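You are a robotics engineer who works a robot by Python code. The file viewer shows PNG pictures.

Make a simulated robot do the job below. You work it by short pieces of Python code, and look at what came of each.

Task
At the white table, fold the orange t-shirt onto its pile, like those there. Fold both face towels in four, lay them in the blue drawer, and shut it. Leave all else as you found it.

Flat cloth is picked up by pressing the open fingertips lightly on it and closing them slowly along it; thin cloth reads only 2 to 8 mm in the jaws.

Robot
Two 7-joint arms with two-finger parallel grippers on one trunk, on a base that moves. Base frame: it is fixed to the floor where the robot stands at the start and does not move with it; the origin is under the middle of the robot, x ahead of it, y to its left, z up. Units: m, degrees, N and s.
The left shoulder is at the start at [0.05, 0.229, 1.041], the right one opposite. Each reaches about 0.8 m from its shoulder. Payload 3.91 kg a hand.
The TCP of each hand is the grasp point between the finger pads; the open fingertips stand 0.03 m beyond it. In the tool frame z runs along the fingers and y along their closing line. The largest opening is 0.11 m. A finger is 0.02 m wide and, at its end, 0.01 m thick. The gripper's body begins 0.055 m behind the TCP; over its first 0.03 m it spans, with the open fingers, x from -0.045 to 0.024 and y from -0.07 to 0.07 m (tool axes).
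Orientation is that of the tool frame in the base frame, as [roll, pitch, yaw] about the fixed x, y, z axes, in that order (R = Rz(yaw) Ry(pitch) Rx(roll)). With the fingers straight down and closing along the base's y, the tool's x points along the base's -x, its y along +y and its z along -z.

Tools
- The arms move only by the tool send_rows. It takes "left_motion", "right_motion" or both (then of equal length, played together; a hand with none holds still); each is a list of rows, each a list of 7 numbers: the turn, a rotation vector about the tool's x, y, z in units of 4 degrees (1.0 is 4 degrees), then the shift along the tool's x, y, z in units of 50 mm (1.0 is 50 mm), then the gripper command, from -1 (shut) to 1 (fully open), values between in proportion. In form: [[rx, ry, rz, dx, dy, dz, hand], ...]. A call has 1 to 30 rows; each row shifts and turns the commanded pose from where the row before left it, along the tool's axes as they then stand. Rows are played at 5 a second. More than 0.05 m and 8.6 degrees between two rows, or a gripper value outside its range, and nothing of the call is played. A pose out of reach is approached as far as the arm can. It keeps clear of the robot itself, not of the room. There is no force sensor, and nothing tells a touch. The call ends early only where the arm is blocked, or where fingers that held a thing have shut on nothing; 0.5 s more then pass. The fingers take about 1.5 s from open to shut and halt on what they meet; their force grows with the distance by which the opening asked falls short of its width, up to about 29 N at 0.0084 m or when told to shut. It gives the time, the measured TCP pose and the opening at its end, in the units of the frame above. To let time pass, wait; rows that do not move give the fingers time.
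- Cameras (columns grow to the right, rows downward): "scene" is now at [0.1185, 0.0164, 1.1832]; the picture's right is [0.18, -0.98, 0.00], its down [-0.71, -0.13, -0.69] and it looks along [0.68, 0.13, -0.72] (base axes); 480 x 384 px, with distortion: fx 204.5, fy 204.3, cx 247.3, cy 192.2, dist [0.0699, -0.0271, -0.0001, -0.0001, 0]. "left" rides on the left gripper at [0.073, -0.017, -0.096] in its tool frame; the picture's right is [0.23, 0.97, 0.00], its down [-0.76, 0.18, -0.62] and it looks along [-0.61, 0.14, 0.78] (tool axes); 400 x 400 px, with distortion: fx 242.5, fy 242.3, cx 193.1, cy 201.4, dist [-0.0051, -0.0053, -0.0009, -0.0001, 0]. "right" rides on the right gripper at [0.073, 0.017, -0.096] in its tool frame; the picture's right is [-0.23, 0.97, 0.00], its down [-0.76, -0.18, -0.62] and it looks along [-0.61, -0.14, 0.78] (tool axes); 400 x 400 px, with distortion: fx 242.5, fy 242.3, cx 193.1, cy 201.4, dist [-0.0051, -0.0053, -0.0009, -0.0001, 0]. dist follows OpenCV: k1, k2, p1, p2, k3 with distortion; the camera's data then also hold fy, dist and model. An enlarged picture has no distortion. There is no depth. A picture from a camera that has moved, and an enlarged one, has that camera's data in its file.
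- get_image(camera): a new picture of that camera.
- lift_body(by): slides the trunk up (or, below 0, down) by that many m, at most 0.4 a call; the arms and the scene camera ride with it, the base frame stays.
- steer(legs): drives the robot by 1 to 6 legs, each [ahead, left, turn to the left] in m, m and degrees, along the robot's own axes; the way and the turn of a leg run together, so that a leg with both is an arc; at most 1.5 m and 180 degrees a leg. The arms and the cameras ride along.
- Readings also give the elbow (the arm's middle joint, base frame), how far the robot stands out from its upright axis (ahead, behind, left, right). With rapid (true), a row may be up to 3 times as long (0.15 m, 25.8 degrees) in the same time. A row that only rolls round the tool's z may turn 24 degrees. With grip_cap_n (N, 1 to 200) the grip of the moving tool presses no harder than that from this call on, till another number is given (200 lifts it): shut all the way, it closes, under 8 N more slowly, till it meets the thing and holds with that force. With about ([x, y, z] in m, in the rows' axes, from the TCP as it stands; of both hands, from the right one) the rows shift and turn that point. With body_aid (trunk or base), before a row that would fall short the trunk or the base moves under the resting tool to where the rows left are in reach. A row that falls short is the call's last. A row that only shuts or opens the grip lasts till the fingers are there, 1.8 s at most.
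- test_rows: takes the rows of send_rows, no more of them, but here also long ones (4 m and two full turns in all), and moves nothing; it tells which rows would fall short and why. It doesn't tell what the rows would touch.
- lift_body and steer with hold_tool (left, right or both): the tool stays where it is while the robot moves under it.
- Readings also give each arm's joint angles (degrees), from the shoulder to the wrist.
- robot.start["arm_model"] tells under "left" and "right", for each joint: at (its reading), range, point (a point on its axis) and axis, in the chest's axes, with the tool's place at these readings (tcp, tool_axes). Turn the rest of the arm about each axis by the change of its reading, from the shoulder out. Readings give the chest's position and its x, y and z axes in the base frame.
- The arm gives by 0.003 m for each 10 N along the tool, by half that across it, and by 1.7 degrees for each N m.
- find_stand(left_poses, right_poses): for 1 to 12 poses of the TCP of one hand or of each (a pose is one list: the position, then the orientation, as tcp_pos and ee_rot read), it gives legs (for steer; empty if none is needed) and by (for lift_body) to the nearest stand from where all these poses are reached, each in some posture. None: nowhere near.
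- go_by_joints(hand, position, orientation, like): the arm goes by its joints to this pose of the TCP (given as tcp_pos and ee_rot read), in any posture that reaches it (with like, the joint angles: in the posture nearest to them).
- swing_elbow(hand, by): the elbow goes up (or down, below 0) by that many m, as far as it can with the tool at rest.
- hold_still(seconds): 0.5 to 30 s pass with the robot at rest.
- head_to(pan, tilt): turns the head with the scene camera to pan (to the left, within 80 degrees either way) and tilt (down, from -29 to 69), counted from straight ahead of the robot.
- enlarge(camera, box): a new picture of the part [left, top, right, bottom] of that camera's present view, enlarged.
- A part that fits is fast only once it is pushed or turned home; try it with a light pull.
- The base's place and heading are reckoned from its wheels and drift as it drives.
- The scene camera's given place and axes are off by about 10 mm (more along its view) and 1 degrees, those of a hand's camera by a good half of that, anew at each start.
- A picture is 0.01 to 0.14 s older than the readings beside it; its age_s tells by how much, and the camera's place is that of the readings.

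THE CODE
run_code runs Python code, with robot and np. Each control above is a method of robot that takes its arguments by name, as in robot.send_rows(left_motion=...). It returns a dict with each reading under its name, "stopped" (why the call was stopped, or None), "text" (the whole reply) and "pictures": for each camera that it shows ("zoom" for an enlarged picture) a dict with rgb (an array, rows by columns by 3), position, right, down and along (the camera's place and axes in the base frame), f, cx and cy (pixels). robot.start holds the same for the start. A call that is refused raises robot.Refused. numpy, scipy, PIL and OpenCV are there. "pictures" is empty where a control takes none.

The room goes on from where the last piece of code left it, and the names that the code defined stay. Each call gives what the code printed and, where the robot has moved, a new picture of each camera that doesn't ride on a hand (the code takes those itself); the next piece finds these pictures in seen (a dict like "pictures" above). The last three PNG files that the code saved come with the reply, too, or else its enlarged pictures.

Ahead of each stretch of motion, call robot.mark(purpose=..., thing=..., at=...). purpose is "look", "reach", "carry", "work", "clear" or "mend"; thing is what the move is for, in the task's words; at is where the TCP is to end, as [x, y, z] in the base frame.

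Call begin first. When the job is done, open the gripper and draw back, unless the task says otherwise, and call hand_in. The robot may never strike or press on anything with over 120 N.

Request:
begin()

```text
The code runs in /workdir/runs/start0.
t: 0.0
left_tcp_pos: [0.5137, 0.2661, 0.915]
left_ee_rot: [-179.8, -0.1, 179.9]
left_finger_gap: 0.1099
left_joint angles: [102.3, 47.1, -96.5, 87.0, -81.6, 93.0, -140.4]
left_elbow: [0.2712, 0.4431, 1.0872]
right_tcp_pos: [0.3944, -0.1397, 0.9264]
right_ee_rot: [-180.0, -0.4, 179.7]
right_finger_gap: 0.1099
right_joint angles: [97.4, 41.4, -84.1, 114.2, -80.1, 97.6, -106.0]
right_elbow: [0.2931, -0.419, 1.0741]
trunk travel left (down, up): [-0.261, 0.242]
robot x, y, heading: [0.0015, 0.0007, -0.1]
stands out: [0.56, 0.3, 0.51, 0.48]
chest position: [-0.0, -0.0001, 1.0405]
chest axes: [[1.0, 0.0, 0.0], [0.0, 1.0, 0.0], [0.0, 0.0, 1.0]]
head pan, tilt: [10.4, 46.3]
at 0 s; pictures: scene
```

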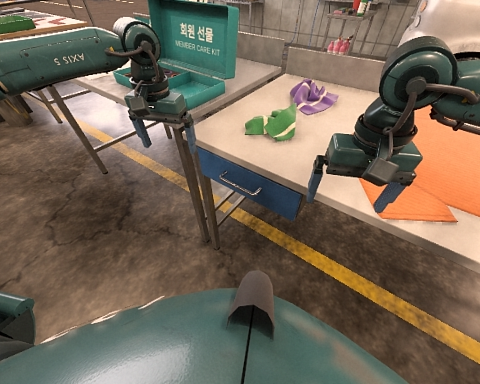

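```python
from PIL import Image
import json
print(robot.start.keys())
print(robot.start['text'])
print(robot.start['arm_model'])
for c in ['left','right']:
    r=robot.get_image(camera=c)
    p=r['pictures'][c]
    print({k:v for k,v in p.items() if k!='rgb'})
    Image.fromarray(p['rgb']).resize((800,800),Image.LANCZOS).save(c+'.png')
r=robot.enlarge(camera='scene',box=[0,0,480,384])
p=r['pictures']['zoom'];print({k:v for k,v in p.items() if k!='rgb'},p['rgb'].shape)
Image.fromarray(p['rgb']).save('z.png')
```

```text
dict_keys(['stopped', 'text', 't', 'left_tcp_pos', 'left_ee_rot', 'left_finger_gap', 'left_joint angles', 'left_elbow', 'right_tcp_pos', 'right_ee_rot', 'right_finger_gap', 'right_joint angles', 'right_elbow', 'trunk travel left (down, up)', 'robot x, y, heading', 'stands out', 'chest position', 'chest axes', 'head pan, tilt', 'pictures', 'arm_model'])
t: 0.0
left_tcp_pos: [0.5137, 0.2661, 0.915]
left_ee_rot: [-179.8, -0.1, 179.9]
left_finger_gap: 0.1099
left_joint angles: [102.3, 47.1, -96.5, 87.0, -81.6, 93.0, -140.4]
left_elbow: [0.2712, 0.4431, 1.0872]
right_tcp_pos: [0.3944, -0.1397, 0.9264]
right_ee_rot: [-180.0, -0.4, 179.7]
right_finger_gap: 0.1099
right_joint angles: [97.4, 41.4, -84.1, 114.2, -80.1, 97.6, -106.0]
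right_elbow: [0.2931, -0.419, 1.0741]
trunk travel left (down, up): [-0.261, 0.242]
robot x, y, heading: [0.0015, 0.0007, -0.1]
stands out: [0.56, 0.3, 0.51, 0.48]
chest position: [-0.0, -0.0001, 1.0405]
chest axes: [[1.0, 0.0, 0.0], [0.0, 1.0, 0.0], [0.0, 0.0, 1.0]]
head pan, tilt: [10.4, 46.3]
{'left': {'at': [102.31, 47.09, -96.46, 87.03, -81.61, 93.0, -140.41], 'range': [[-66.0, 170.0], [-23.0, 147.0], [-147.0, 147.0], [2.0, 144.0], [-164.0, 164.0], [-115.0, 115.0], [-172.0, 172.0]], 'point': [[0.05, 0.1646, 0.0], [0.05, 0.229, 0.0], [0.1119, 0.2971, 0.0135], [0.2709, 0.4425, 0.0459], [0.3572, 0.3966, 0.0538], [0.514, 0.2666, 0.0645], [0.5139, 0.2664, 0.0095]], 'axis': [[0.0, -1.0, 0.0], [-0.2131, 0.0, 0.977], [-0.6652, -0.7324, -0.1451], [0.1313, 0.0766, -0.9884], [-0.7685, 0.6376, -0.0527], [0.6387, 0.7695, -0.0032], [0.0018, 0.0027, 1.0]], 'slides': [False, False, False, False, False, False, False], 'tcp': [0.5137, 0.2661, -0.1254], 'tool_axes': [[-1.0, 0.0018, 0.0018], [0.0018, 1.0, -0.0027], [-0.0018, -0.0027, -1.0]]}, 'right': {'at': [97.36, 41.43, -84.13, 114.16, -80.09, 97.63, -105.99], 'range': [[-66.0, 170.0], [-23.0, 147.0], [-147.0, 147.0], [2.0, 144.0], [-164.0, 164.0], [-115.0, 115.0], [-172.0, 172.0]], 'point': [[0.05, -0.1646, 0.0], [0.05, -0.229, 0.0], [0.1192, -0.2905, 0.0089], [0.2933, -0.4192, 0.0335], [0.3389, -0.3339, 0.0492], [0.3959, -0.1398, 0.0758], [0.3955, -0.1398, 0.0208]], 'axis': [[0.0, -1.0, 0.0], [0.1281, 0.0, -0.9918], [0.7436, -0.6617, 0.096], [-0.1945, -0.0766, 0.9779], [0.2793, 0.9514, 0.1301], [-0.9597, 0.2808, 0.0071], [-0.0076, -0.0006, -1.0]], 'slides': [False, False, False, False, False, False, False], 'tcp': [0.3945, -0.1399, -0.1142], 'tool_axes': [[-1.0, 0.0056, 0.0076], [0.0056, 1.0, -0.0006], [-0.0076, -0.0006, -1.0]]}}
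{'position': array([0.441 , 0.2497, 1.0117]), 'right': array([-0.2246,  0.9744, -0.001 ]), 'down': array([0.7635, 0.1766, 0.6212]), 'along': array([ 0.6056,  0.1388, -0.7835]), 'f': 242.5, 'cx': 193.1, 'cy': 201.4, 'fy': 242.3, 'dist': array([-0.0051, -0.0053, -0.0009, -0.0001,  0.    ]), 'model': 'radial', 'age_s': 0.045}
{'position': array([ 0.3232, -0.123 ,  1.0232]), 'right': array([ 0.2339,  0.9723, -0.0012]), 'down': array([ 0.7654, -0.1833,  0.6169]), 'along': array([ 0.5996, -0.1451, -0.787 ]), 'f': 242.5, 'cx': 193.1, 'cy': 201.4, 'fy': 242.3, 'dist': array([-0.0051, -0.0053, -0.0009, -0.0001,  0.    ]), 'model': 'radial', 'age_s': 0.045}
{'position': array([0.1185, 0.0164, 1.1832]), 'right': array([ 0.1812, -0.9834,  0.    ]), 'down': array([-0.7106, -0.1309, -0.6913]), 'along': array([ 0.6799,  0.1253, -0.7225]), 'f': 208.5, 'cx': 248.1, 'cy': 192.1, 'age_s': 0.021} (384, 480, 3)
at 0 s; pictures: left.png, right.png, z.png
```

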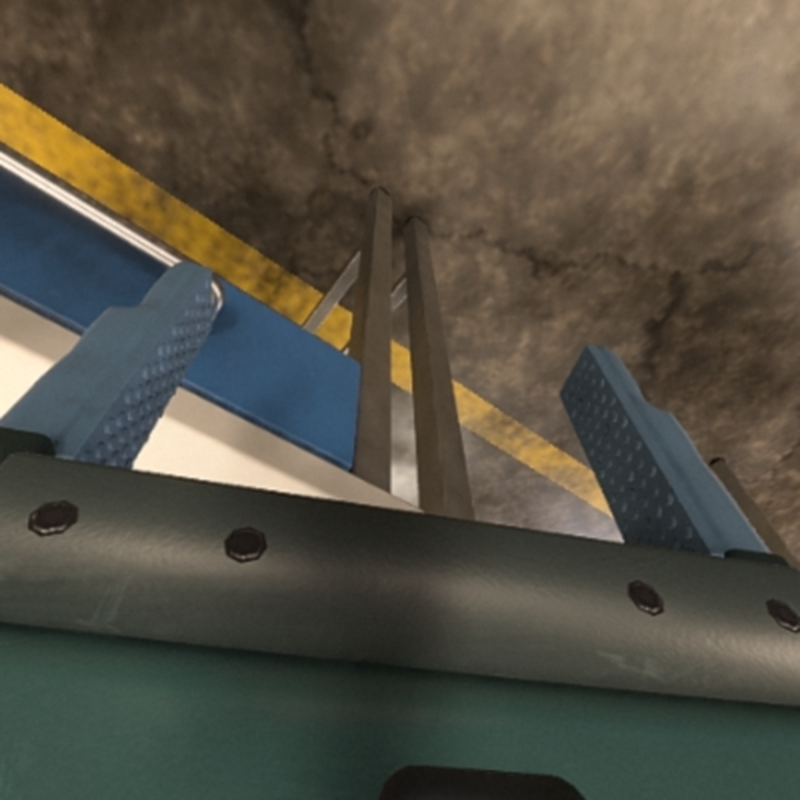

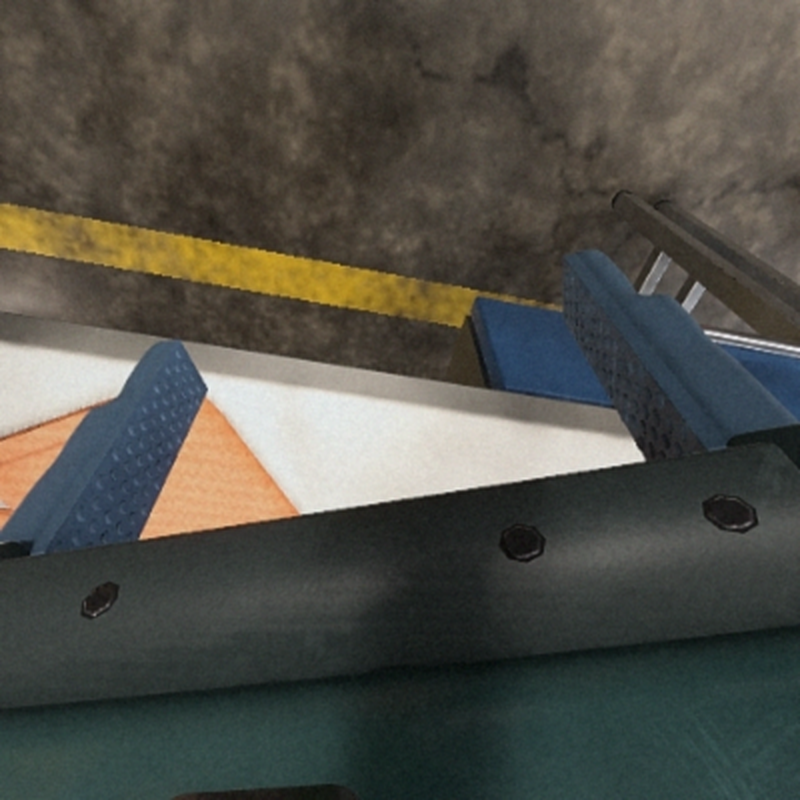

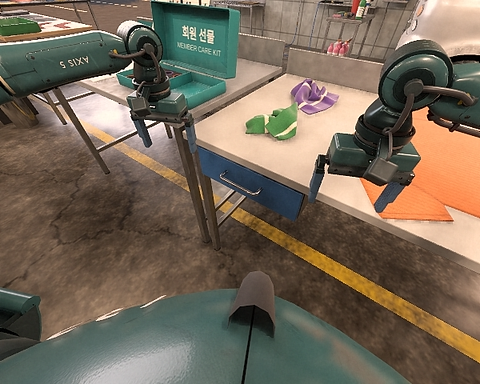

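```python
import cv2
from scipy.spatial.transform import Rotation as Rot
def ray(p,u,v):
    if 'dist' in p and p['dist'] is not None:
        K=np.array([[p['f'],0,p['cx']],[0,p.get('fy',p['f']),p['cy']],[0,0,1.]])
        x,y=cv2.undistortPoints(np.array([[[u,v]]],float),K,np.array(p['dist'],float))[0,0]
    else:
        x,y=(u-p['cx'])/p['f'],(v-p['cy'])/p['f']
    d=np.array(p['along'])+x*np.array(p['right'])+y*np.array(p['down'])
    return np.array(p['position']),d/np.linalg.norm(d)
def onz(p,u,v,z):
    o,d=ray(p,u,v); return o+d*(z-o[2])/d[2]
def proj(p,X):
    X=np.atleast_2d(np.array(X,float))-p['position']
    c=np.stack([X@p['right'],X@p['down'],X@p['along']],1)
    x=c[:,0]/c[:,2];y=c[:,1]/c[:,2]
    if 'dist' in p and p['dist'] is not None:
        k1,k2,p1,p2,k3=p['dist'];r2=x*x+y*y
        k=1+k1*r2+k2*r2**2+k3*r2**3
        x,y=x*k+2*p1*x*y+p2*(r2+2*x*x),y*k+p1*(r2+2*y*y)+2*p2*x*y
    return np.stack([p['cx']+p['f']*x,p['cy']+p.get('fy',p['f'])*y],1)
def tri(obs):
    A=np.zeros((3,3));b=np.zeros(3);rs=[]
    for p,u,v in obs:
        o,d=ray(p,u,v);M=np.eye(3)-np.outer(d,d);A+=M;b+=M@o;rs.append((M,o))
    X=np.linalg.solve(A,b)
    return X,[float(np.linalg.norm(M@(X-o))) for M,o in rs]
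def save(p,name,s=2):
    im=Image.fromarray(p['rgb']);im.resize((int(im.width*s),int(im.height*s)),Image.LANCZOS).save(name+'.png')
def zoom(box,name=None,cam='scene',s=2):
    p=robot.enlarge(camera=cam,box=list(box))['pictures']['zoom']
    if name: save(p,name,s)
    return p
def pic(cam,name=None,s=2):
    p=robot.get_image(camera=cam)['pictures'][cam]
    if name: save(p,name,s)
    return p
np.set_printoptions(precision=4,suppress=True)
S0=pic('scene');L0=pic('left');R0=pic('right')
Z0a=zoom([180,120,320,232],'a')
Z0b=zoom([230,60,350,156],'b')
robot.mark(purpose='look',thing='white table with the shirt and its pile',at=[0.3944, -0.1397, 0.9264])
r=robot.head_to(pan=-42,tilt=35)
print(r['text'])
S1=pic('scene','c')
```

```text
t: 1.6
left_tcp_pos: [0.5137, 0.2662, 0.915]
left_ee_rot: [-179.8, -0.1, 179.9]
left_finger_gap: 0.1099
left_joint angles: [102.3, 47.1, -96.5, 87.0, -81.6, 93.0, -140.4]
left_elbow: [0.2712, 0.4431, 1.0872]
right_tcp_pos: [0.3943, -0.1397, 0.9264]
right_ee_rot: [-180.0, -0.4, 179.7]
right_finger_gap: 0.1099
right_joint angles: [97.4, 41.4, -84.1, 114.2, -80.1, 97.6, -106.0]
right_elbow: [0.2931, -0.419, 1.0741]
trunk travel left (down, up): [-0.261, 0.242]
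robot x, y, heading: [0.0015, 0.0007, -0.1]
stands out: [0.56, 0.3, 0.51, 0.48]
chest position: [-0.0, -0.0001, 1.0405]
chest axes: [[1.0, 0.0, 0.0], [0.0, 1.0, 0.0], [0.0, 0.0, 1.0]]
head pan, tilt: [-41.9, 35.0]
at 2 s; pictures: scene, a.png, b.png, c.png
```

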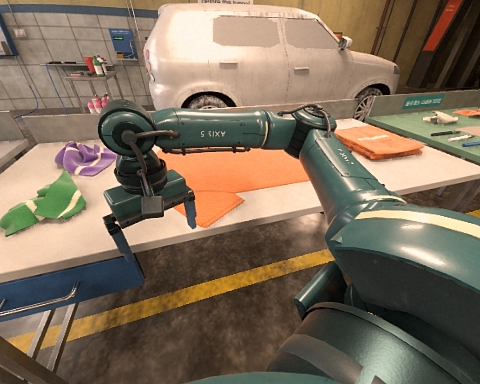

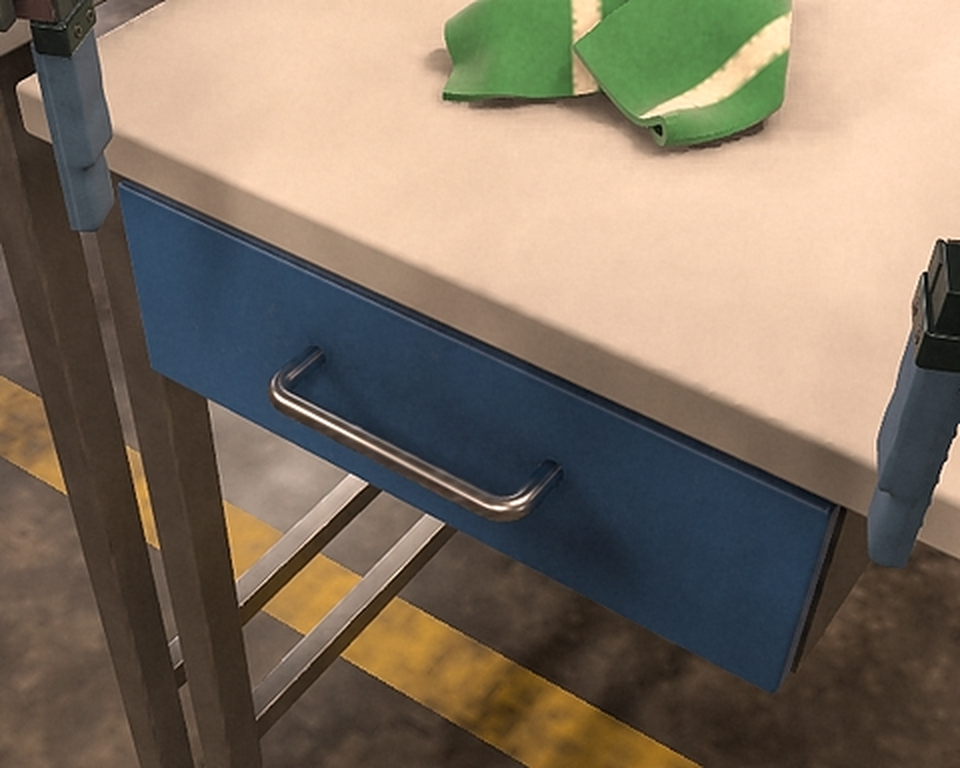

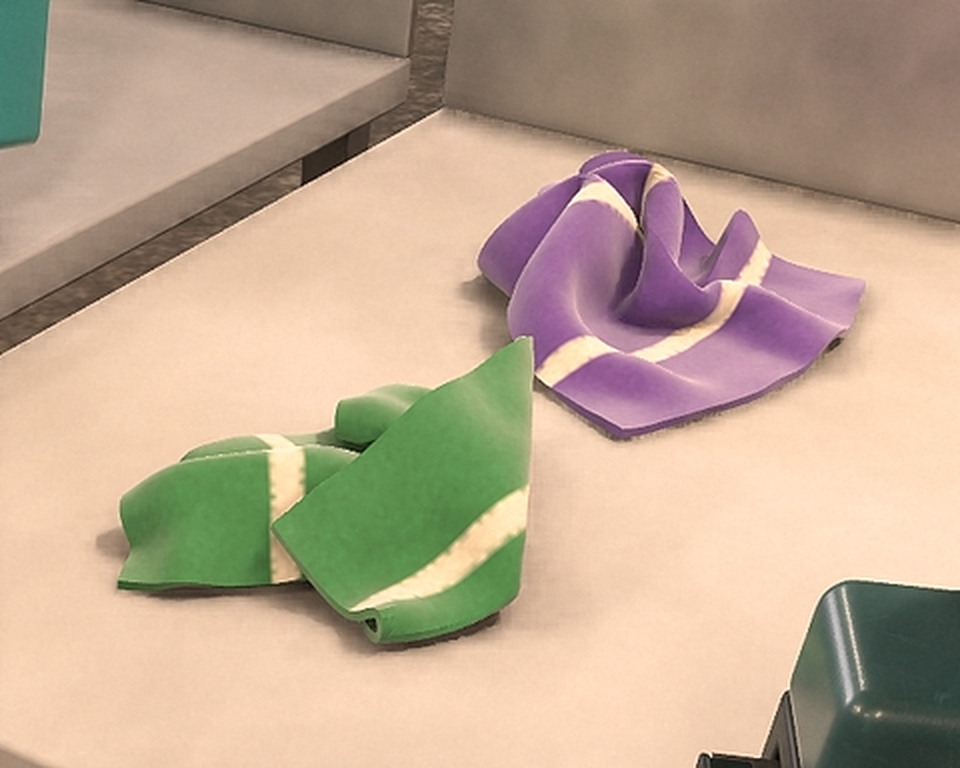

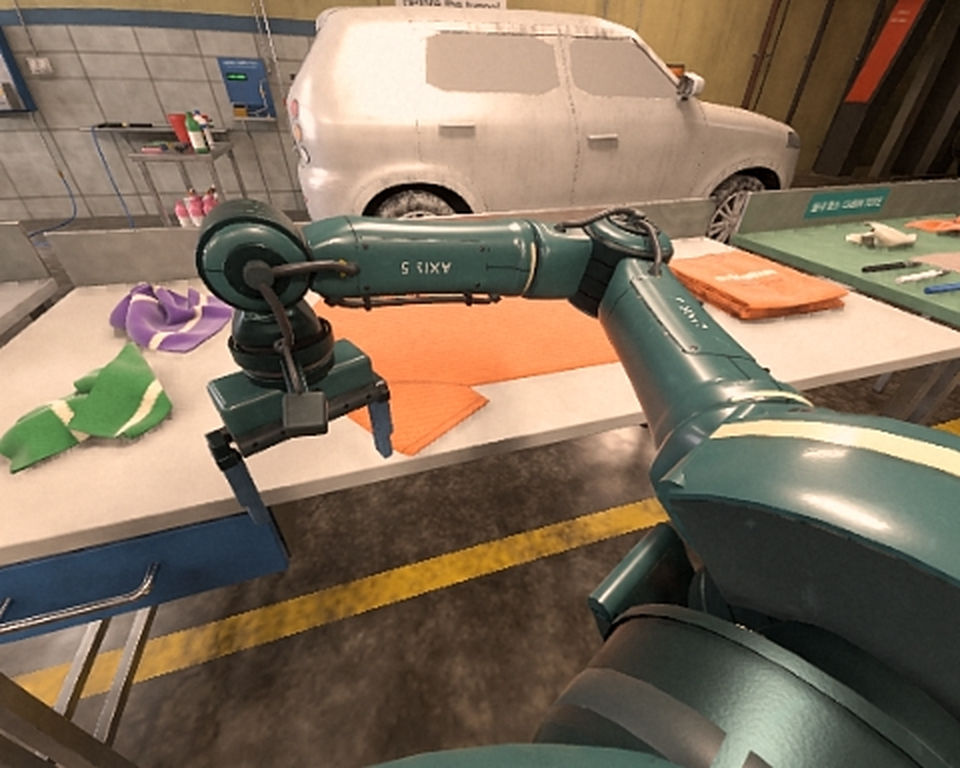

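```python
Z1a=zoom([325,100,435,188],'a')
Z1b=zoom([120,130,330,298],'b')
Z1c=zoom([0,120,150,240],'c')
# drawer's top right corner & bottom right corner
print(tri([(Z0a,837/2,508/2),(R0,491/2,390/2)]))
print(tri([(Z0a,778/2,693/2),(R0,477/2,297/2),(S1,288/2,569/2)]))
print(tri([(Z0a,120/2,184/2),(L0,353/2,471/2)]))
print(tri([(Z0a,152/2,368/2),(L0,359/2,363/2)]))
print(S1['position'])
for z in [0.72,0.75,0.78,0.8,0.83]:
    print(z,onz(S0,197,139,z),onz(S0,479,261,z),onz(S1,0,274,z),onz(S1,479,172,z),onz(R0,0,167,z),onz(R0,310,205,z))
```

```text
(array([ 0.616 , -0.0858,  0.6658]), [0.01138652352667999, 0.01138652352667979])
(array([ 0.5393, -0.0748,  0.6332]), [0.014951405854830534, 0.01990078278944916, 0.016914725471344573])
(array([0.6582, 0.2807, 0.799 ]), [0.004127966815301589, 0.0041279668153017795])
(array([0.6527, 0.2797, 0.6866]), [0.0049497158432388905, 0.004949715843239062])
[ 0.104  -0.0671  1.2021]
0.72 [0.816  0.3561 0.72  ] [ 0.4356 -0.4654  0.72  ] [0.7662 0.1836 0.72  ] [ 0.0318 -1.4187  0.72  ] [ 0.4286 -0.4344  0.72  ] [0.6053 0.0023 0.72  ]
0.75 [0.7708 0.3341 0.75  ] [ 0.4151 -0.4342  0.75  ] [0.725 0.168 0.75 ] [ 0.0363 -1.3346  0.75  ] [ 0.4181 -0.4036  0.75  ] [ 0.5774 -0.0101  0.75  ]
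0.78 [0.7257 0.3121 0.78  ] [ 0.3946 -0.403   0.78  ] [0.6838 0.1524 0.78  ] [ 0.0408 -1.2505  0.78  ] [ 0.4077 -0.3728  0.78  ] [ 0.5495 -0.0225  0.78  ]
0.8 [0.6955 0.2974 0.8   ] [ 0.3809 -0.3822  0.8   ] [0.6563 0.142  0.8   ] [ 0.0438 -1.1944  0.8   ] [ 0.4008 -0.3522  0.8   ] [ 0.5309 -0.0308  0.8   ]
0.83 [0.6504 0.2754 0.83  ] [ 0.3603 -0.351   0.83  ] [0.6151 0.1264 0.83  ] [ 0.0483 -1.1103  0.83  ] [ 0.3903 -0.3214  0.83  ] [ 0.503  -0.0432  0.83  ]
at 2 s; pictures: a.png, b.png, c.png
```

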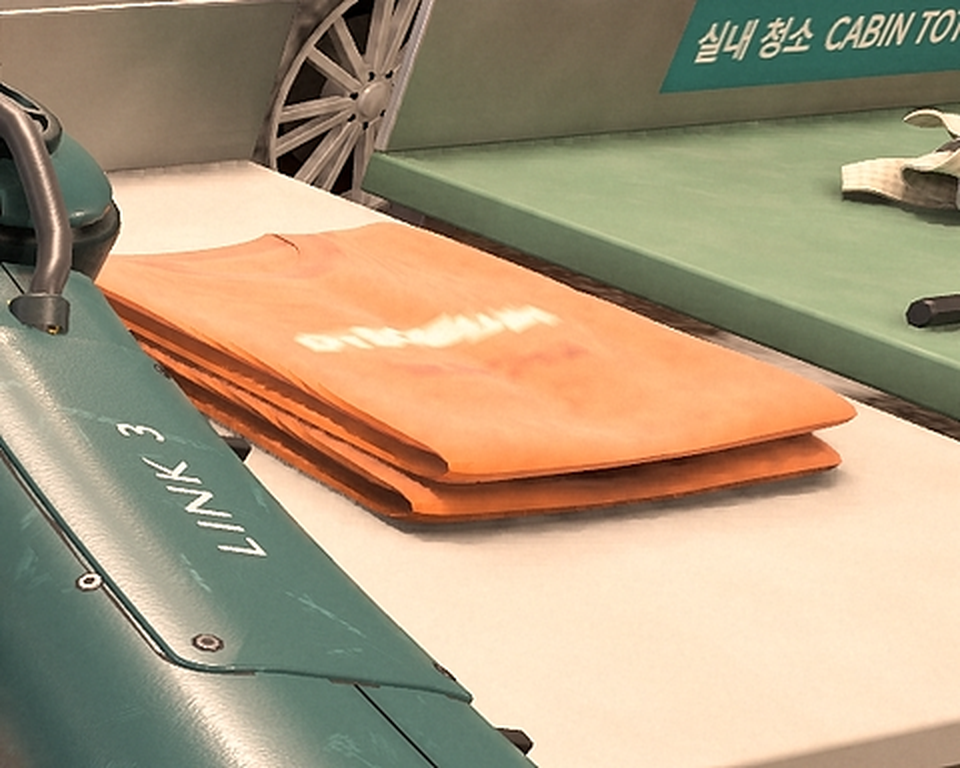

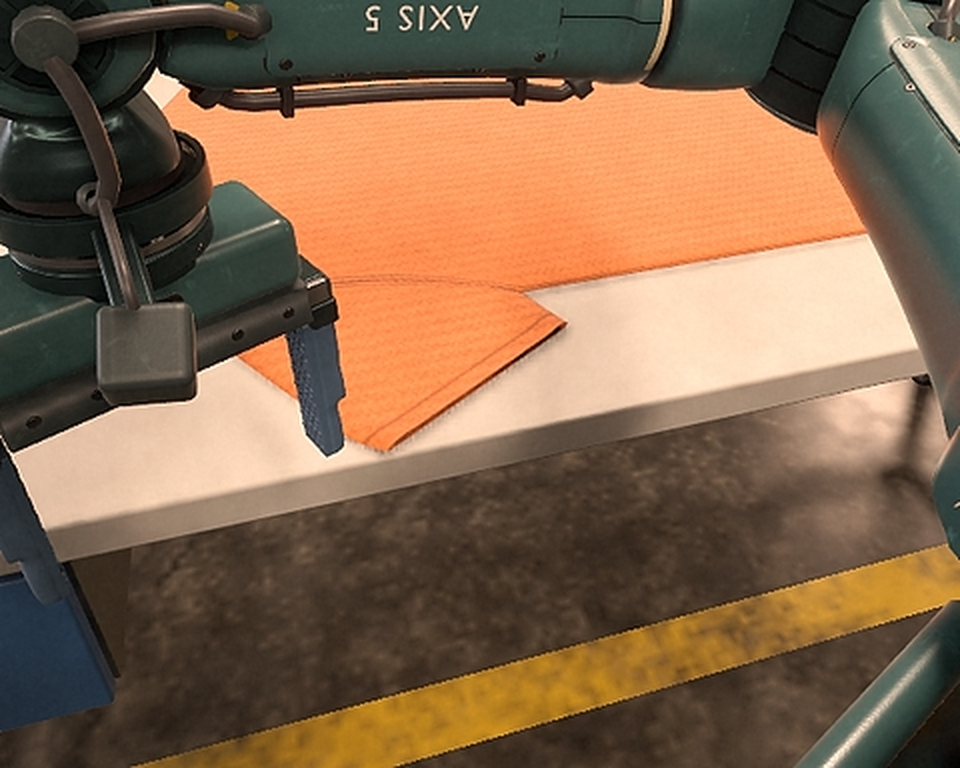

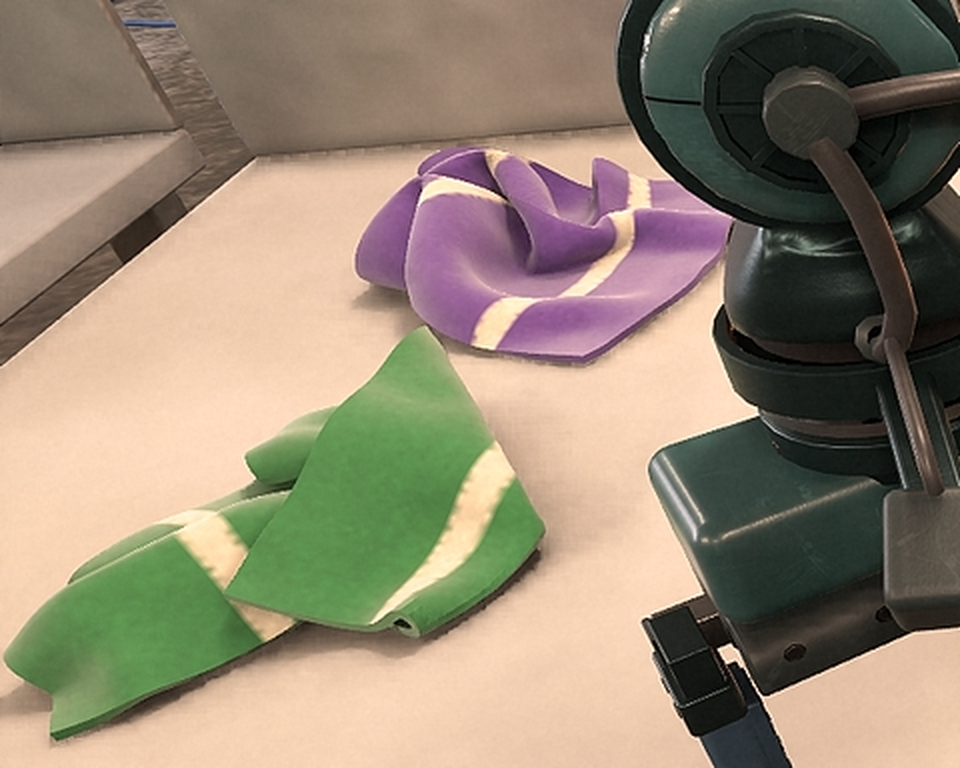

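```python
# sleeve tip seen in R0 and Z1b
print(tri([(Z1b,387/2,451/2),(R0,206/2,392/2)]))
print(tri([(Z1c,52/2,740/2),(Z0b,119/2,588/2)]))
print(tri([(Z1c,585/2,362/2),(Z0b,620/2,436/2)]))
print(tri([(Z1c,257/2,157/2),(Z0b,445/2,108/2)]))
for z in [0.80,0.81,0.82,0.83,0.84]:
    print(z,'sleeve',onz(Z1b,387/2,451/2,z),onz(R0,206/2,392/2,z))
    E=np.array([onz(Z0a,20/2,84/2,z),onz(Z0a,870/2,466/2,z),onz(Z1b,60/2,528/2,z),onz(Z1b,915/2,348/2,z),onz(Z1a,959/2,720/2,z),onz(R0,0,312/2,z),onz(R0,610/2,407/2,z),onz(L0,0,297/2,z),onz(L0,420/2,512/2,z)])
    a=np.radians(-25);print((E[:,0]*np.cos(a)+E[:,1]*np.sin(a)),(-E[:,0]*np.sin(a)+E[:,1]*np.cos(a)))
def ortho(p,z,o,ang,ur,vr,res=0.002):
    # picture: right = -left dir, up = ahead dir
    a=np.radians(ang);f=np.array([np.cos(a),np.sin(a),0]);l=np.array([-np.sin(a),np.cos(a),0])
    F=np.arange(ur[1],ur[0],-res);Lq=np.arange(vr[1],vr[0],-res)
    X=np.array([o[0],o[1],z])+F[:,None,None]*f+Lq[None,:,None]*l
    uv=proj(p,X.reshape(-1,3)).reshape(len(F),len(Lq),2).astype(np.float32)
    return cv2.remap(p['rgb'],uv[...,0],uv[...,1],cv2.INTER_CUBIC)
im=ortho(S1,0.82,[0,0],-25,[0.3,1.4],[-1.4,0.7]);Image.fromarray(im).save('a.png')
im=ortho(S0,0.82,[0,0],-25,[0.3,1.4],[-1.4,0.7]);Image.fromarray(im).save('b.png')
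```

```text
(array([ 0.4231, -0.2242,  0.8615]), [0.00035469768266664165, 0.0003546976826666398])
(array([0.876, 0.164, 0.739]), [0.011098095602614703, 0.011098095602614738])
(array([ 1.0827, -0.0915,  0.7456]), [0.011854073597617856, 0.011854073597617374])
(array([1.5921, 0.0389, 0.7643]), [0.014705771565813765, 0.014705771565813985])
0.8 sleeve [ 0.4803 -0.2521  0.8   ] [ 0.4614 -0.2632  0.8   ]
[0.5066 0.502  0.5348 0.5358 0.5351 0.4981 0.4932 0.4895 0.4871] [ 0.6364  0.1586  0.1519 -0.3804 -0.8418 -0.1462  0.1896  0.3309  0.5922]
0.81 sleeve [ 0.4709 -0.2475  0.81  ] [ 0.4553 -0.2569  0.81  ]
[0.496  0.4915 0.5246 0.5255 0.5248 0.4913 0.4866 0.4803 0.478 ] [ 0.6215  0.1561  0.1477 -0.3713 -0.8213 -0.1385  0.1822  0.3347  0.5837]
0.82 sleeve [ 0.4616 -0.2429  0.82  ] [ 0.4491 -0.2506  0.82  ]
[0.4854 0.481  0.5143 0.5152 0.5146 0.4844 0.4799 0.471  0.4689] [ 0.6066  0.1537  0.1435 -0.3623 -0.8008 -0.1308  0.1748  0.3386  0.5752]
0.83 sleeve [ 0.4522 -0.2383  0.83  ] [ 0.4429 -0.2443  0.83  ]
[0.4748 0.4706 0.5041 0.5049 0.5043 0.4775 0.4733 0.4618 0.4598] [ 0.5917  0.1512  0.1393 -0.3533 -0.7803 -0.1232  0.1675  0.3425  0.5667]
0.84 sleeve [ 0.4429 -0.2337  0.84  ] [ 0.4367 -0.238   0.84  ]
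[0.4642 0.4601 0.4938 0.4947 0.4941 0.4707 0.4666 0.4526 0.4507] [ 0.5767  0.1488  0.1351 -0.3442 -0.7598 -0.1155  0.1601  0.3463  0.5583]
at 2 s; pictures: a.png, b.png
```

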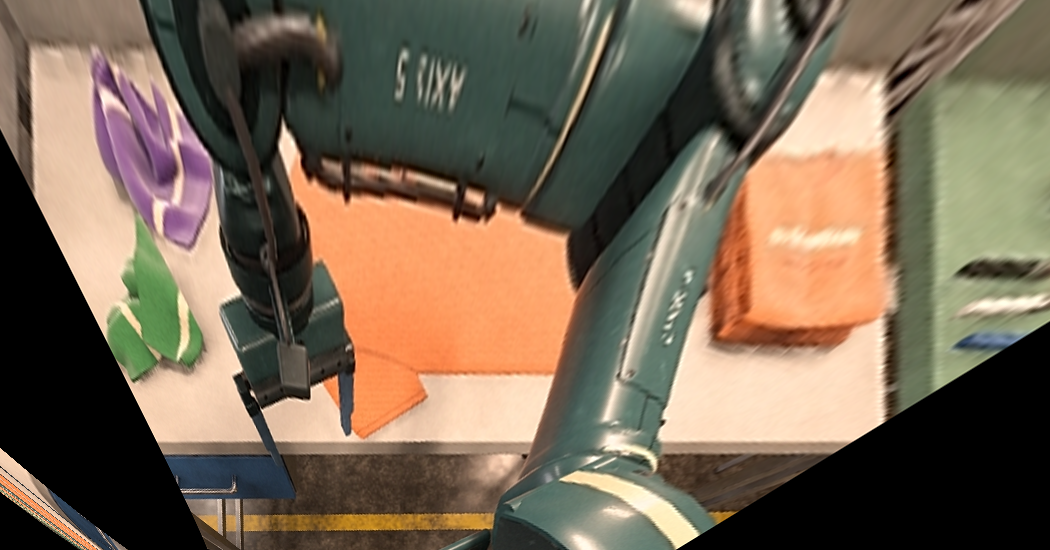

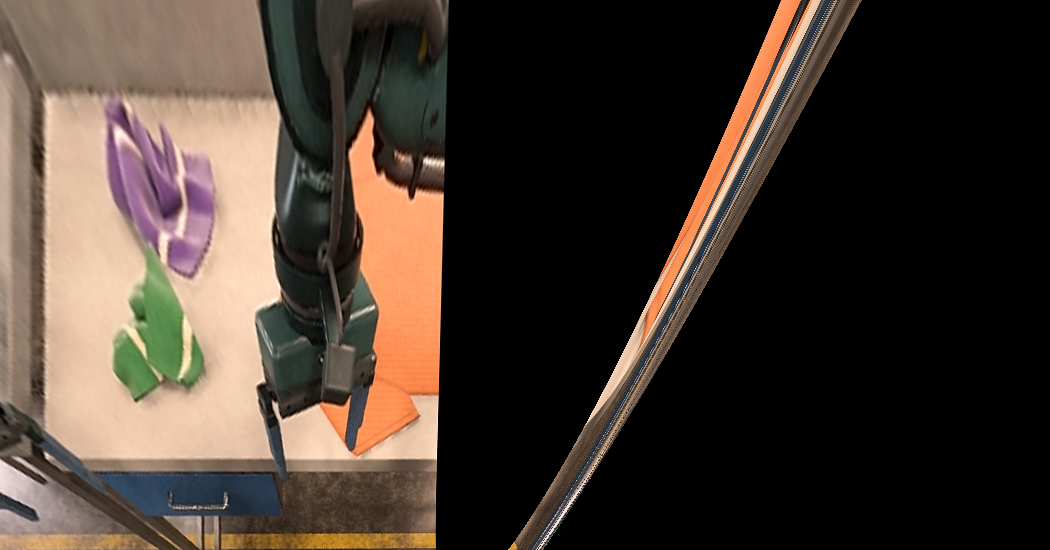

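```python
import time
a=np.radians(-25);f=np.array([np.cos(a),np.sin(a)]);l=np.array([-np.sin(a),np.cos(a)])
goal=0.20*f-0.22*l;print(goal)
robot.mark(purpose='reach',thing='orange t-shirt',at=[0.52,-0.5,1.12])
r=robot.lift_body(by=0.2);print(r['stopped'])
# arc leg: chord direction is half the turn
th=np.radians(-25)
A=np.array([[np.sin(th),-(1-np.cos(th))],[1-np.cos(th),np.sin(th)]])/th
leg=np.linalg.solve(A,goal-np.array([0.0015,0.0007]));print(leg)
r=robot.steer(legs=[[float(leg[0]),float(leg[1]),-25]]);print(r['text'])
r=robot.head_to(pan=0,tilt=48)
S2=pic('scene','a');L2=pic('left','b');R2=pic('right','c')
```

```text
[ 0.0883 -0.2839]
None
[ 0.1475 -0.2611]
t: 7.7
left_tcp_pos: [0.6647, -0.2551, 1.1156]
left_ee_rot: [-179.9, -0.1, 155.3]
left_finger_gap: 0.1099
left_joint angles: [102.5, 47.1, -96.6, 87.0, -81.5, 93.0, -140.5]
left_elbow: [0.517, 0.0059, 1.287]
right_tcp_pos: [0.3873, -0.575, 1.1264]
right_ee_rot: [-180.0, -0.4, 155.1]
right_finger_gap: 0.1099
right_joint angles: [97.5, 41.4, -84.1, 114.2, -80.0, 97.7, -106.0]
right_elbow: [0.1789, -0.7871, 1.274]
trunk travel left (down, up): [-0.46, 0.043]
robot x, y, heading: [0.0877, -0.2839, -24.5]
stands out: [0.56, 0.3, 0.51, 0.48]
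chest position: [0.0867, -0.2838, 1.2399]
chest axes: [[0.9096, -0.4154, 0.0], [0.4154, 0.9096, 0.0003], [-0.0001, -0.0003, 1.0]]
head pan, tilt: [-41.9, 35.0]
at 9 s; pictures: scene, a.png, b.png, c.png
```

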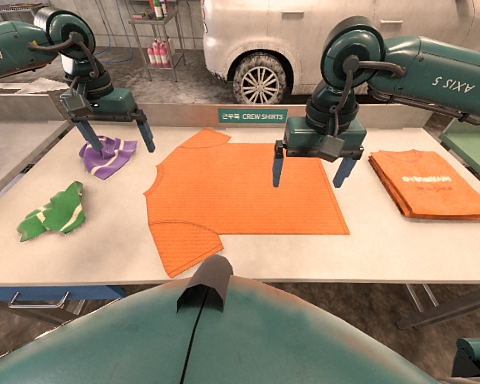

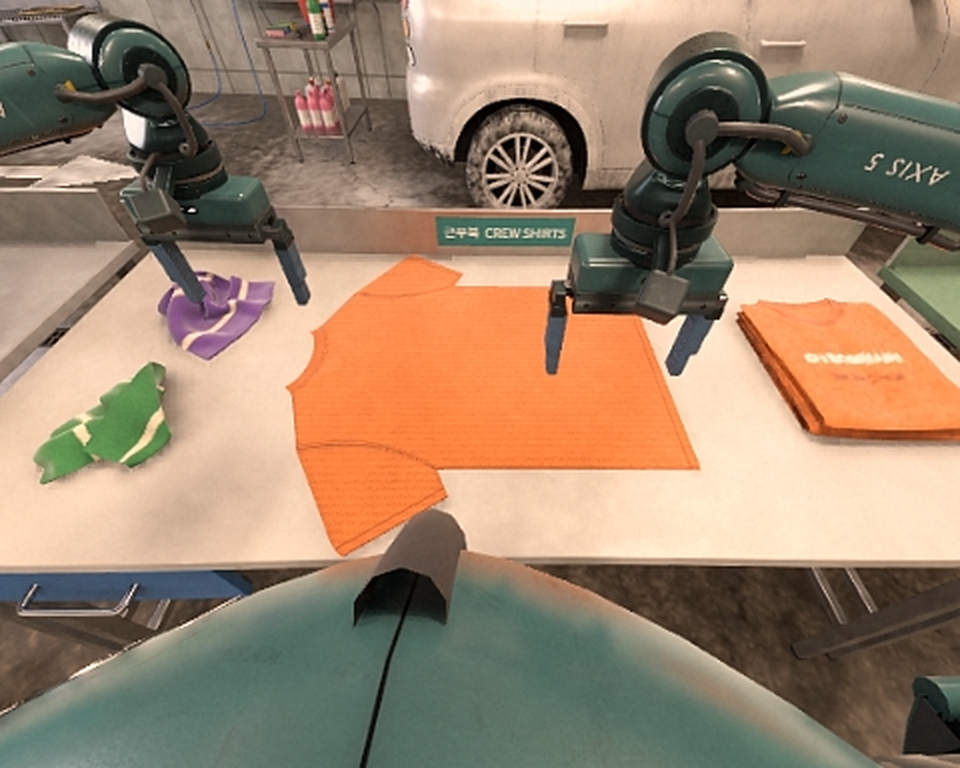

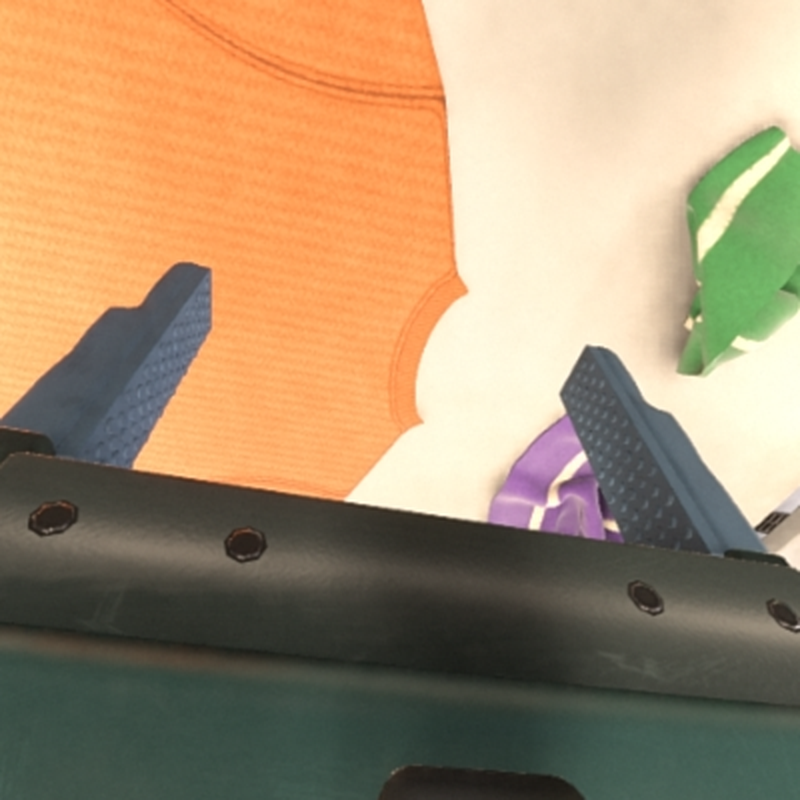

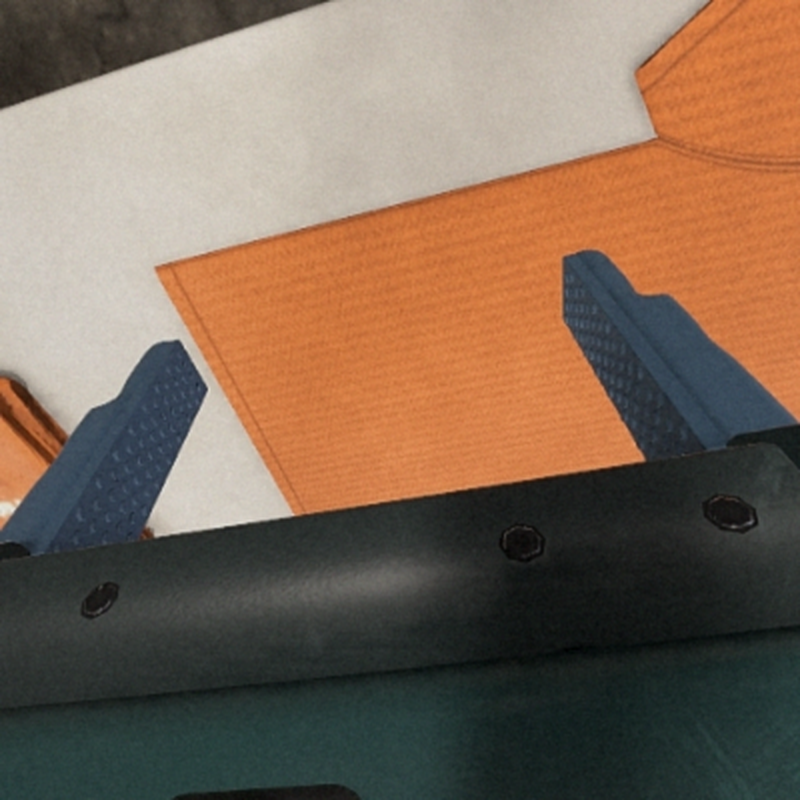

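```python
ST2=robot.get_image(camera='scene');print(ST2['text'])
Z2a=zoom([130,115,270,227],'a')
Z2b=zoom([130,185,270,297],'b')
Z2c=zoom([260,125,400,245],'c')
```

```text
taken
at 9 s; pictures: a.png, b.png, c.png
```

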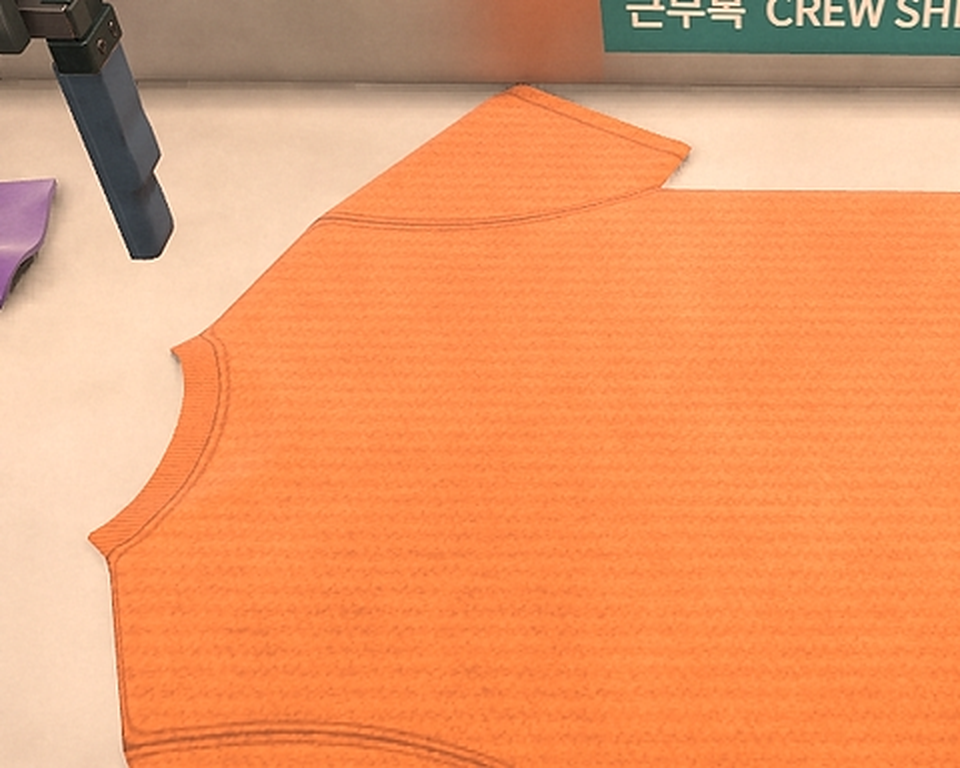

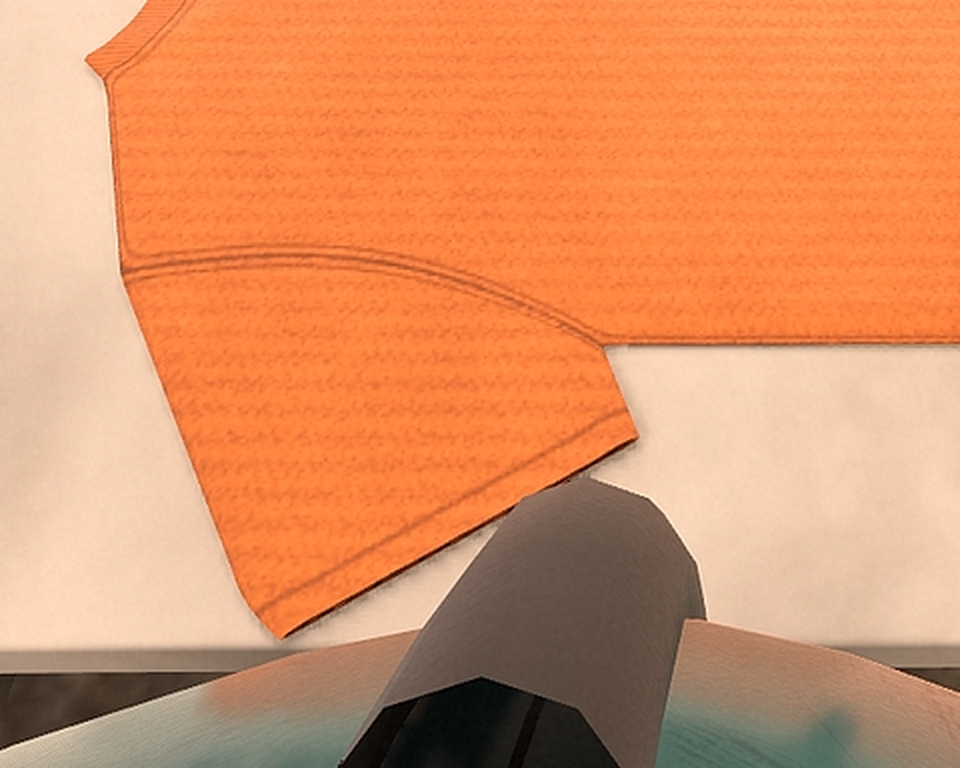

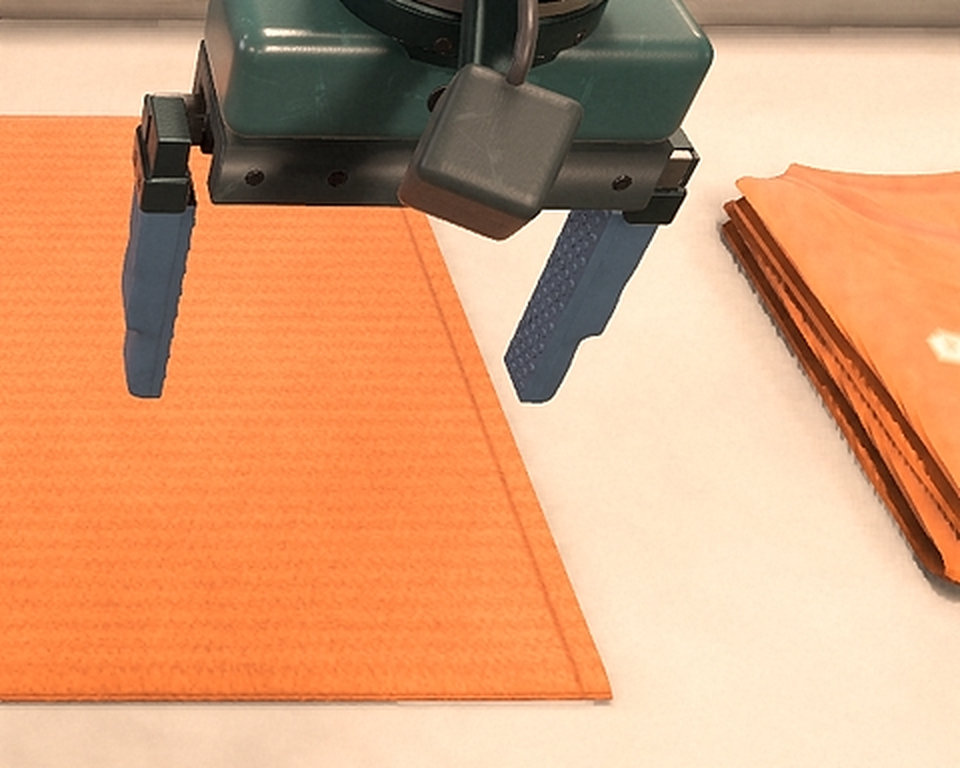

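```python
Z2d=zoom([360,135,480,231],'a')
Z2e=zoom([10,120,170,248],'b')
Z2f=zoom([0,250,140,362],'c')
```

```text
at 9 s; pictures: a.png, b.png, c.png
```

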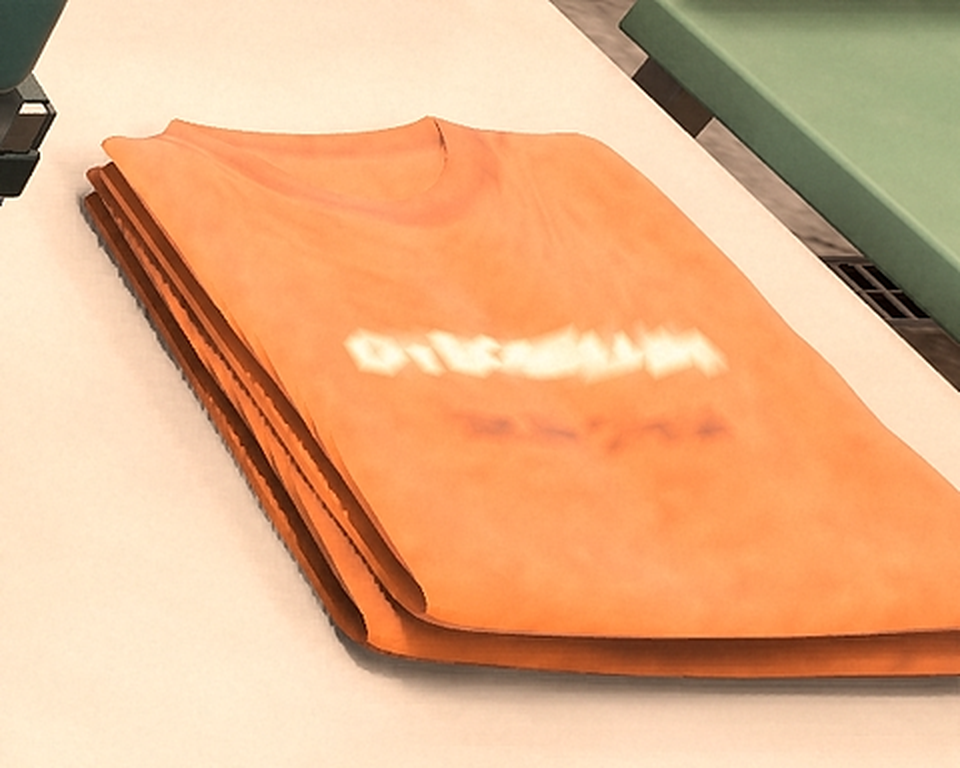

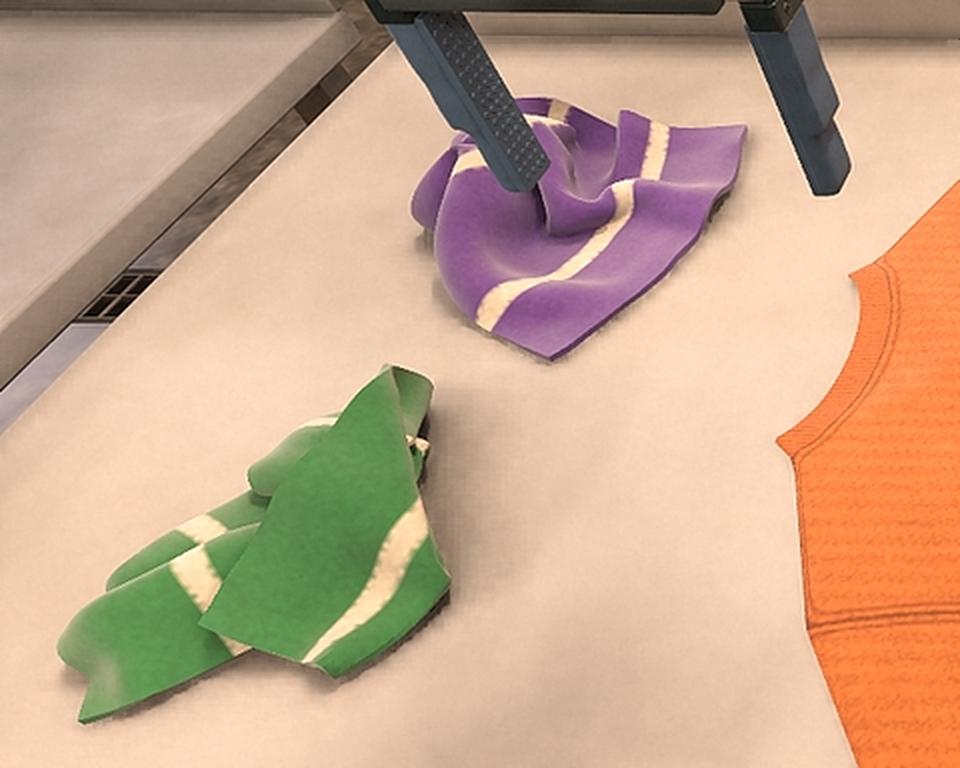

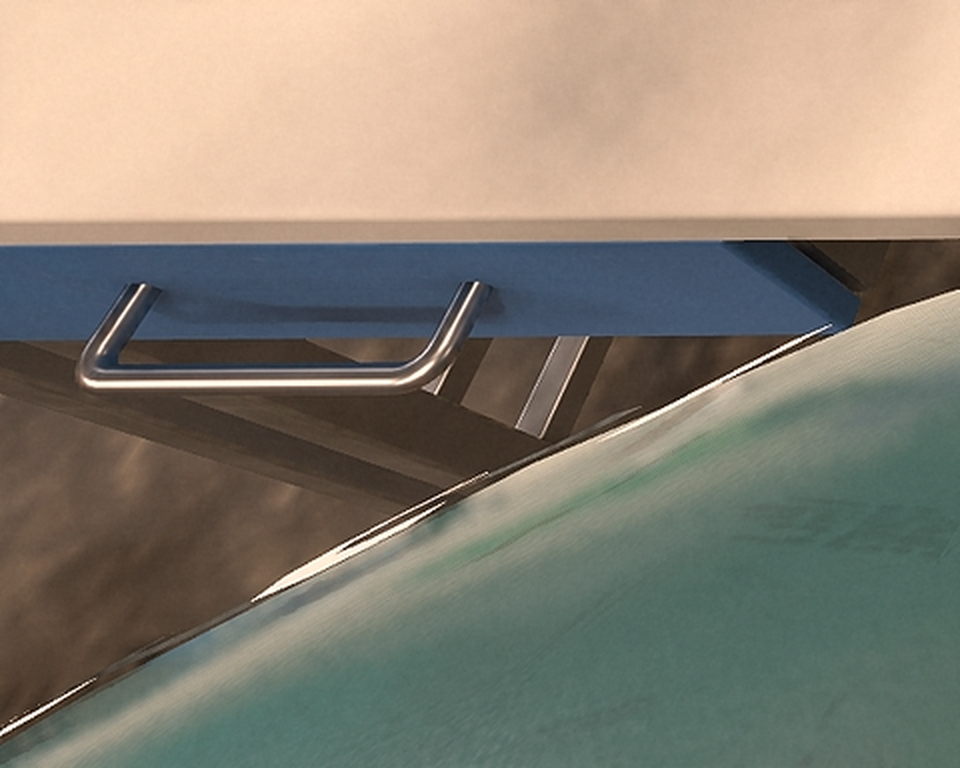

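```python
from scipy.optimize import least_squares
def pose_from(r,h):
    return np.array(r[h+'_tcp_pos']),Rot.from_euler('xyz',r[h+'_ee_rot'],degrees=True).as_matrix()
def corr(p,x):
    C=np.stack([p['right'],p['down'],p['along']],1)
    q=dict(p);q['position']=np.array(p['position'])+C@x[:3]
    C2=C@Rot.from_rotvec(x[3:]).as_matrix()
    q['right'],q['down'],q['along']=C2[:,0],C2[:,1],C2[:,2]
    return q
st2=r
pl,Rl=pose_from(st2,'left');pr,Rr=pose_from(st2,'right')
def ft(p,R,sx,sy): return p+R@np.array([0.01*sx,0.055*sy,0.03])
known=[('left',L2,ft(pl,Rl,1,-1),210,268),('left',L2,ft(pl,Rl,-1,-1),212,325),('left',L2,ft(pl,Rl,1,1),587,346),('left',L2,ft(pl,Rl,-1,1),560,394),
('right',R2,ft(pr,Rr,1,-1),178,341),('right',R2,ft(pr,Rr,-1,-1),208,388),('right',R2,ft(pr,Rr,1,1),563,257),('right',R2,ft(pr,Rr,-1,1),564,318),
('scene',Z2c,ft(pr,Rr,1,1),160,396),('scene',Z2c,ft(pr,Rr,1,-1),521,401),('scene',Z2c,ft(pr,Rr,-1,-1),504,358),
('scene',Z2e,ft(pl,Rl,1,1),530,191),('scene',Z2e,ft(pl,Rl,-1,1),551,166),('scene',Z2e,ft(pl,Rl,1,-1),813,194)]
for c,p,X,u,v in known: print(c,proj(p,X)[0]*2,(u,v),p['f'])
feats={'ncol':[('scene',Z2a,88,537),('left',L2,468,292)],'fcol':[('scene',Z2a,171,349),('left',L2,424,424)],
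'nsh':[('scene',Z2b,122,273),('left',L2,444,97)],'nhem':[('scene',Z2c,612,698),('right',R2,155,267)],
'npit':[('scene',Z2b,605,346),('right',R2,657,138)],'nsl':[('scene',Z2b,638,436),('right',R2,636,73)]}
for k,o in feats.items(): print(k,tri([(p,u/2,v/2) for c,p,u,v in o]))
```

```text
left [195.9867 264.9072] (210, 268) 242.5
left [196.6914 327.9696] (212, 325) 242.5
left [569.1545 343.4954] (587, 346) 242.5
left [541.436  394.3732] (560, 394) 242.5
right [201.6229 340.5777] (178, 341) 242.5
right [229.583  391.8769] (208, 388) 242.5
right [575.8368 260.7303] (563, 257) 242.5
right [575.2329 324.3269] (564, 318) 242.5
scene [248.9387 402.664 ] (160, 396) 657.7
scene [621.7364 404.2291] (521, 401) 657.7
scene [599.9572 356.7835] (504, 358) 657.7
scene [563.5304 200.7937] (530, 191) 622.3
scene [586.5822 169.5238] (551, 166) 622.3
scene [849.9519 200.3869] (813, 194) 622.3
ncol (array([ 0.7731, -0.2074,  0.8502]), [0.0030577373893724193, 0.00305773738937241])
fcol (array([ 0.9041, -0.2649,  0.8508]), [0.001928787337257041, 0.0019287873372572087])
nsh (array([ 0.6366, -0.2083,  0.8468]), [0.0036284956063599334, 0.0036284956063599018])
nhem (array([ 0.3412, -0.7283,  0.8854]), [0.018045725017647743, 0.018045725017647743])
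npit (array([ 0.5341, -0.3969,  0.7858]), [0.013292975176010574, 0.013292975176010597])
nsl (array([ 0.478 , -0.3957,  0.7968]), [0.01481664252652129, 0.014816642526521366])
at 9 s; pictures: none, as the robot has not moved
```

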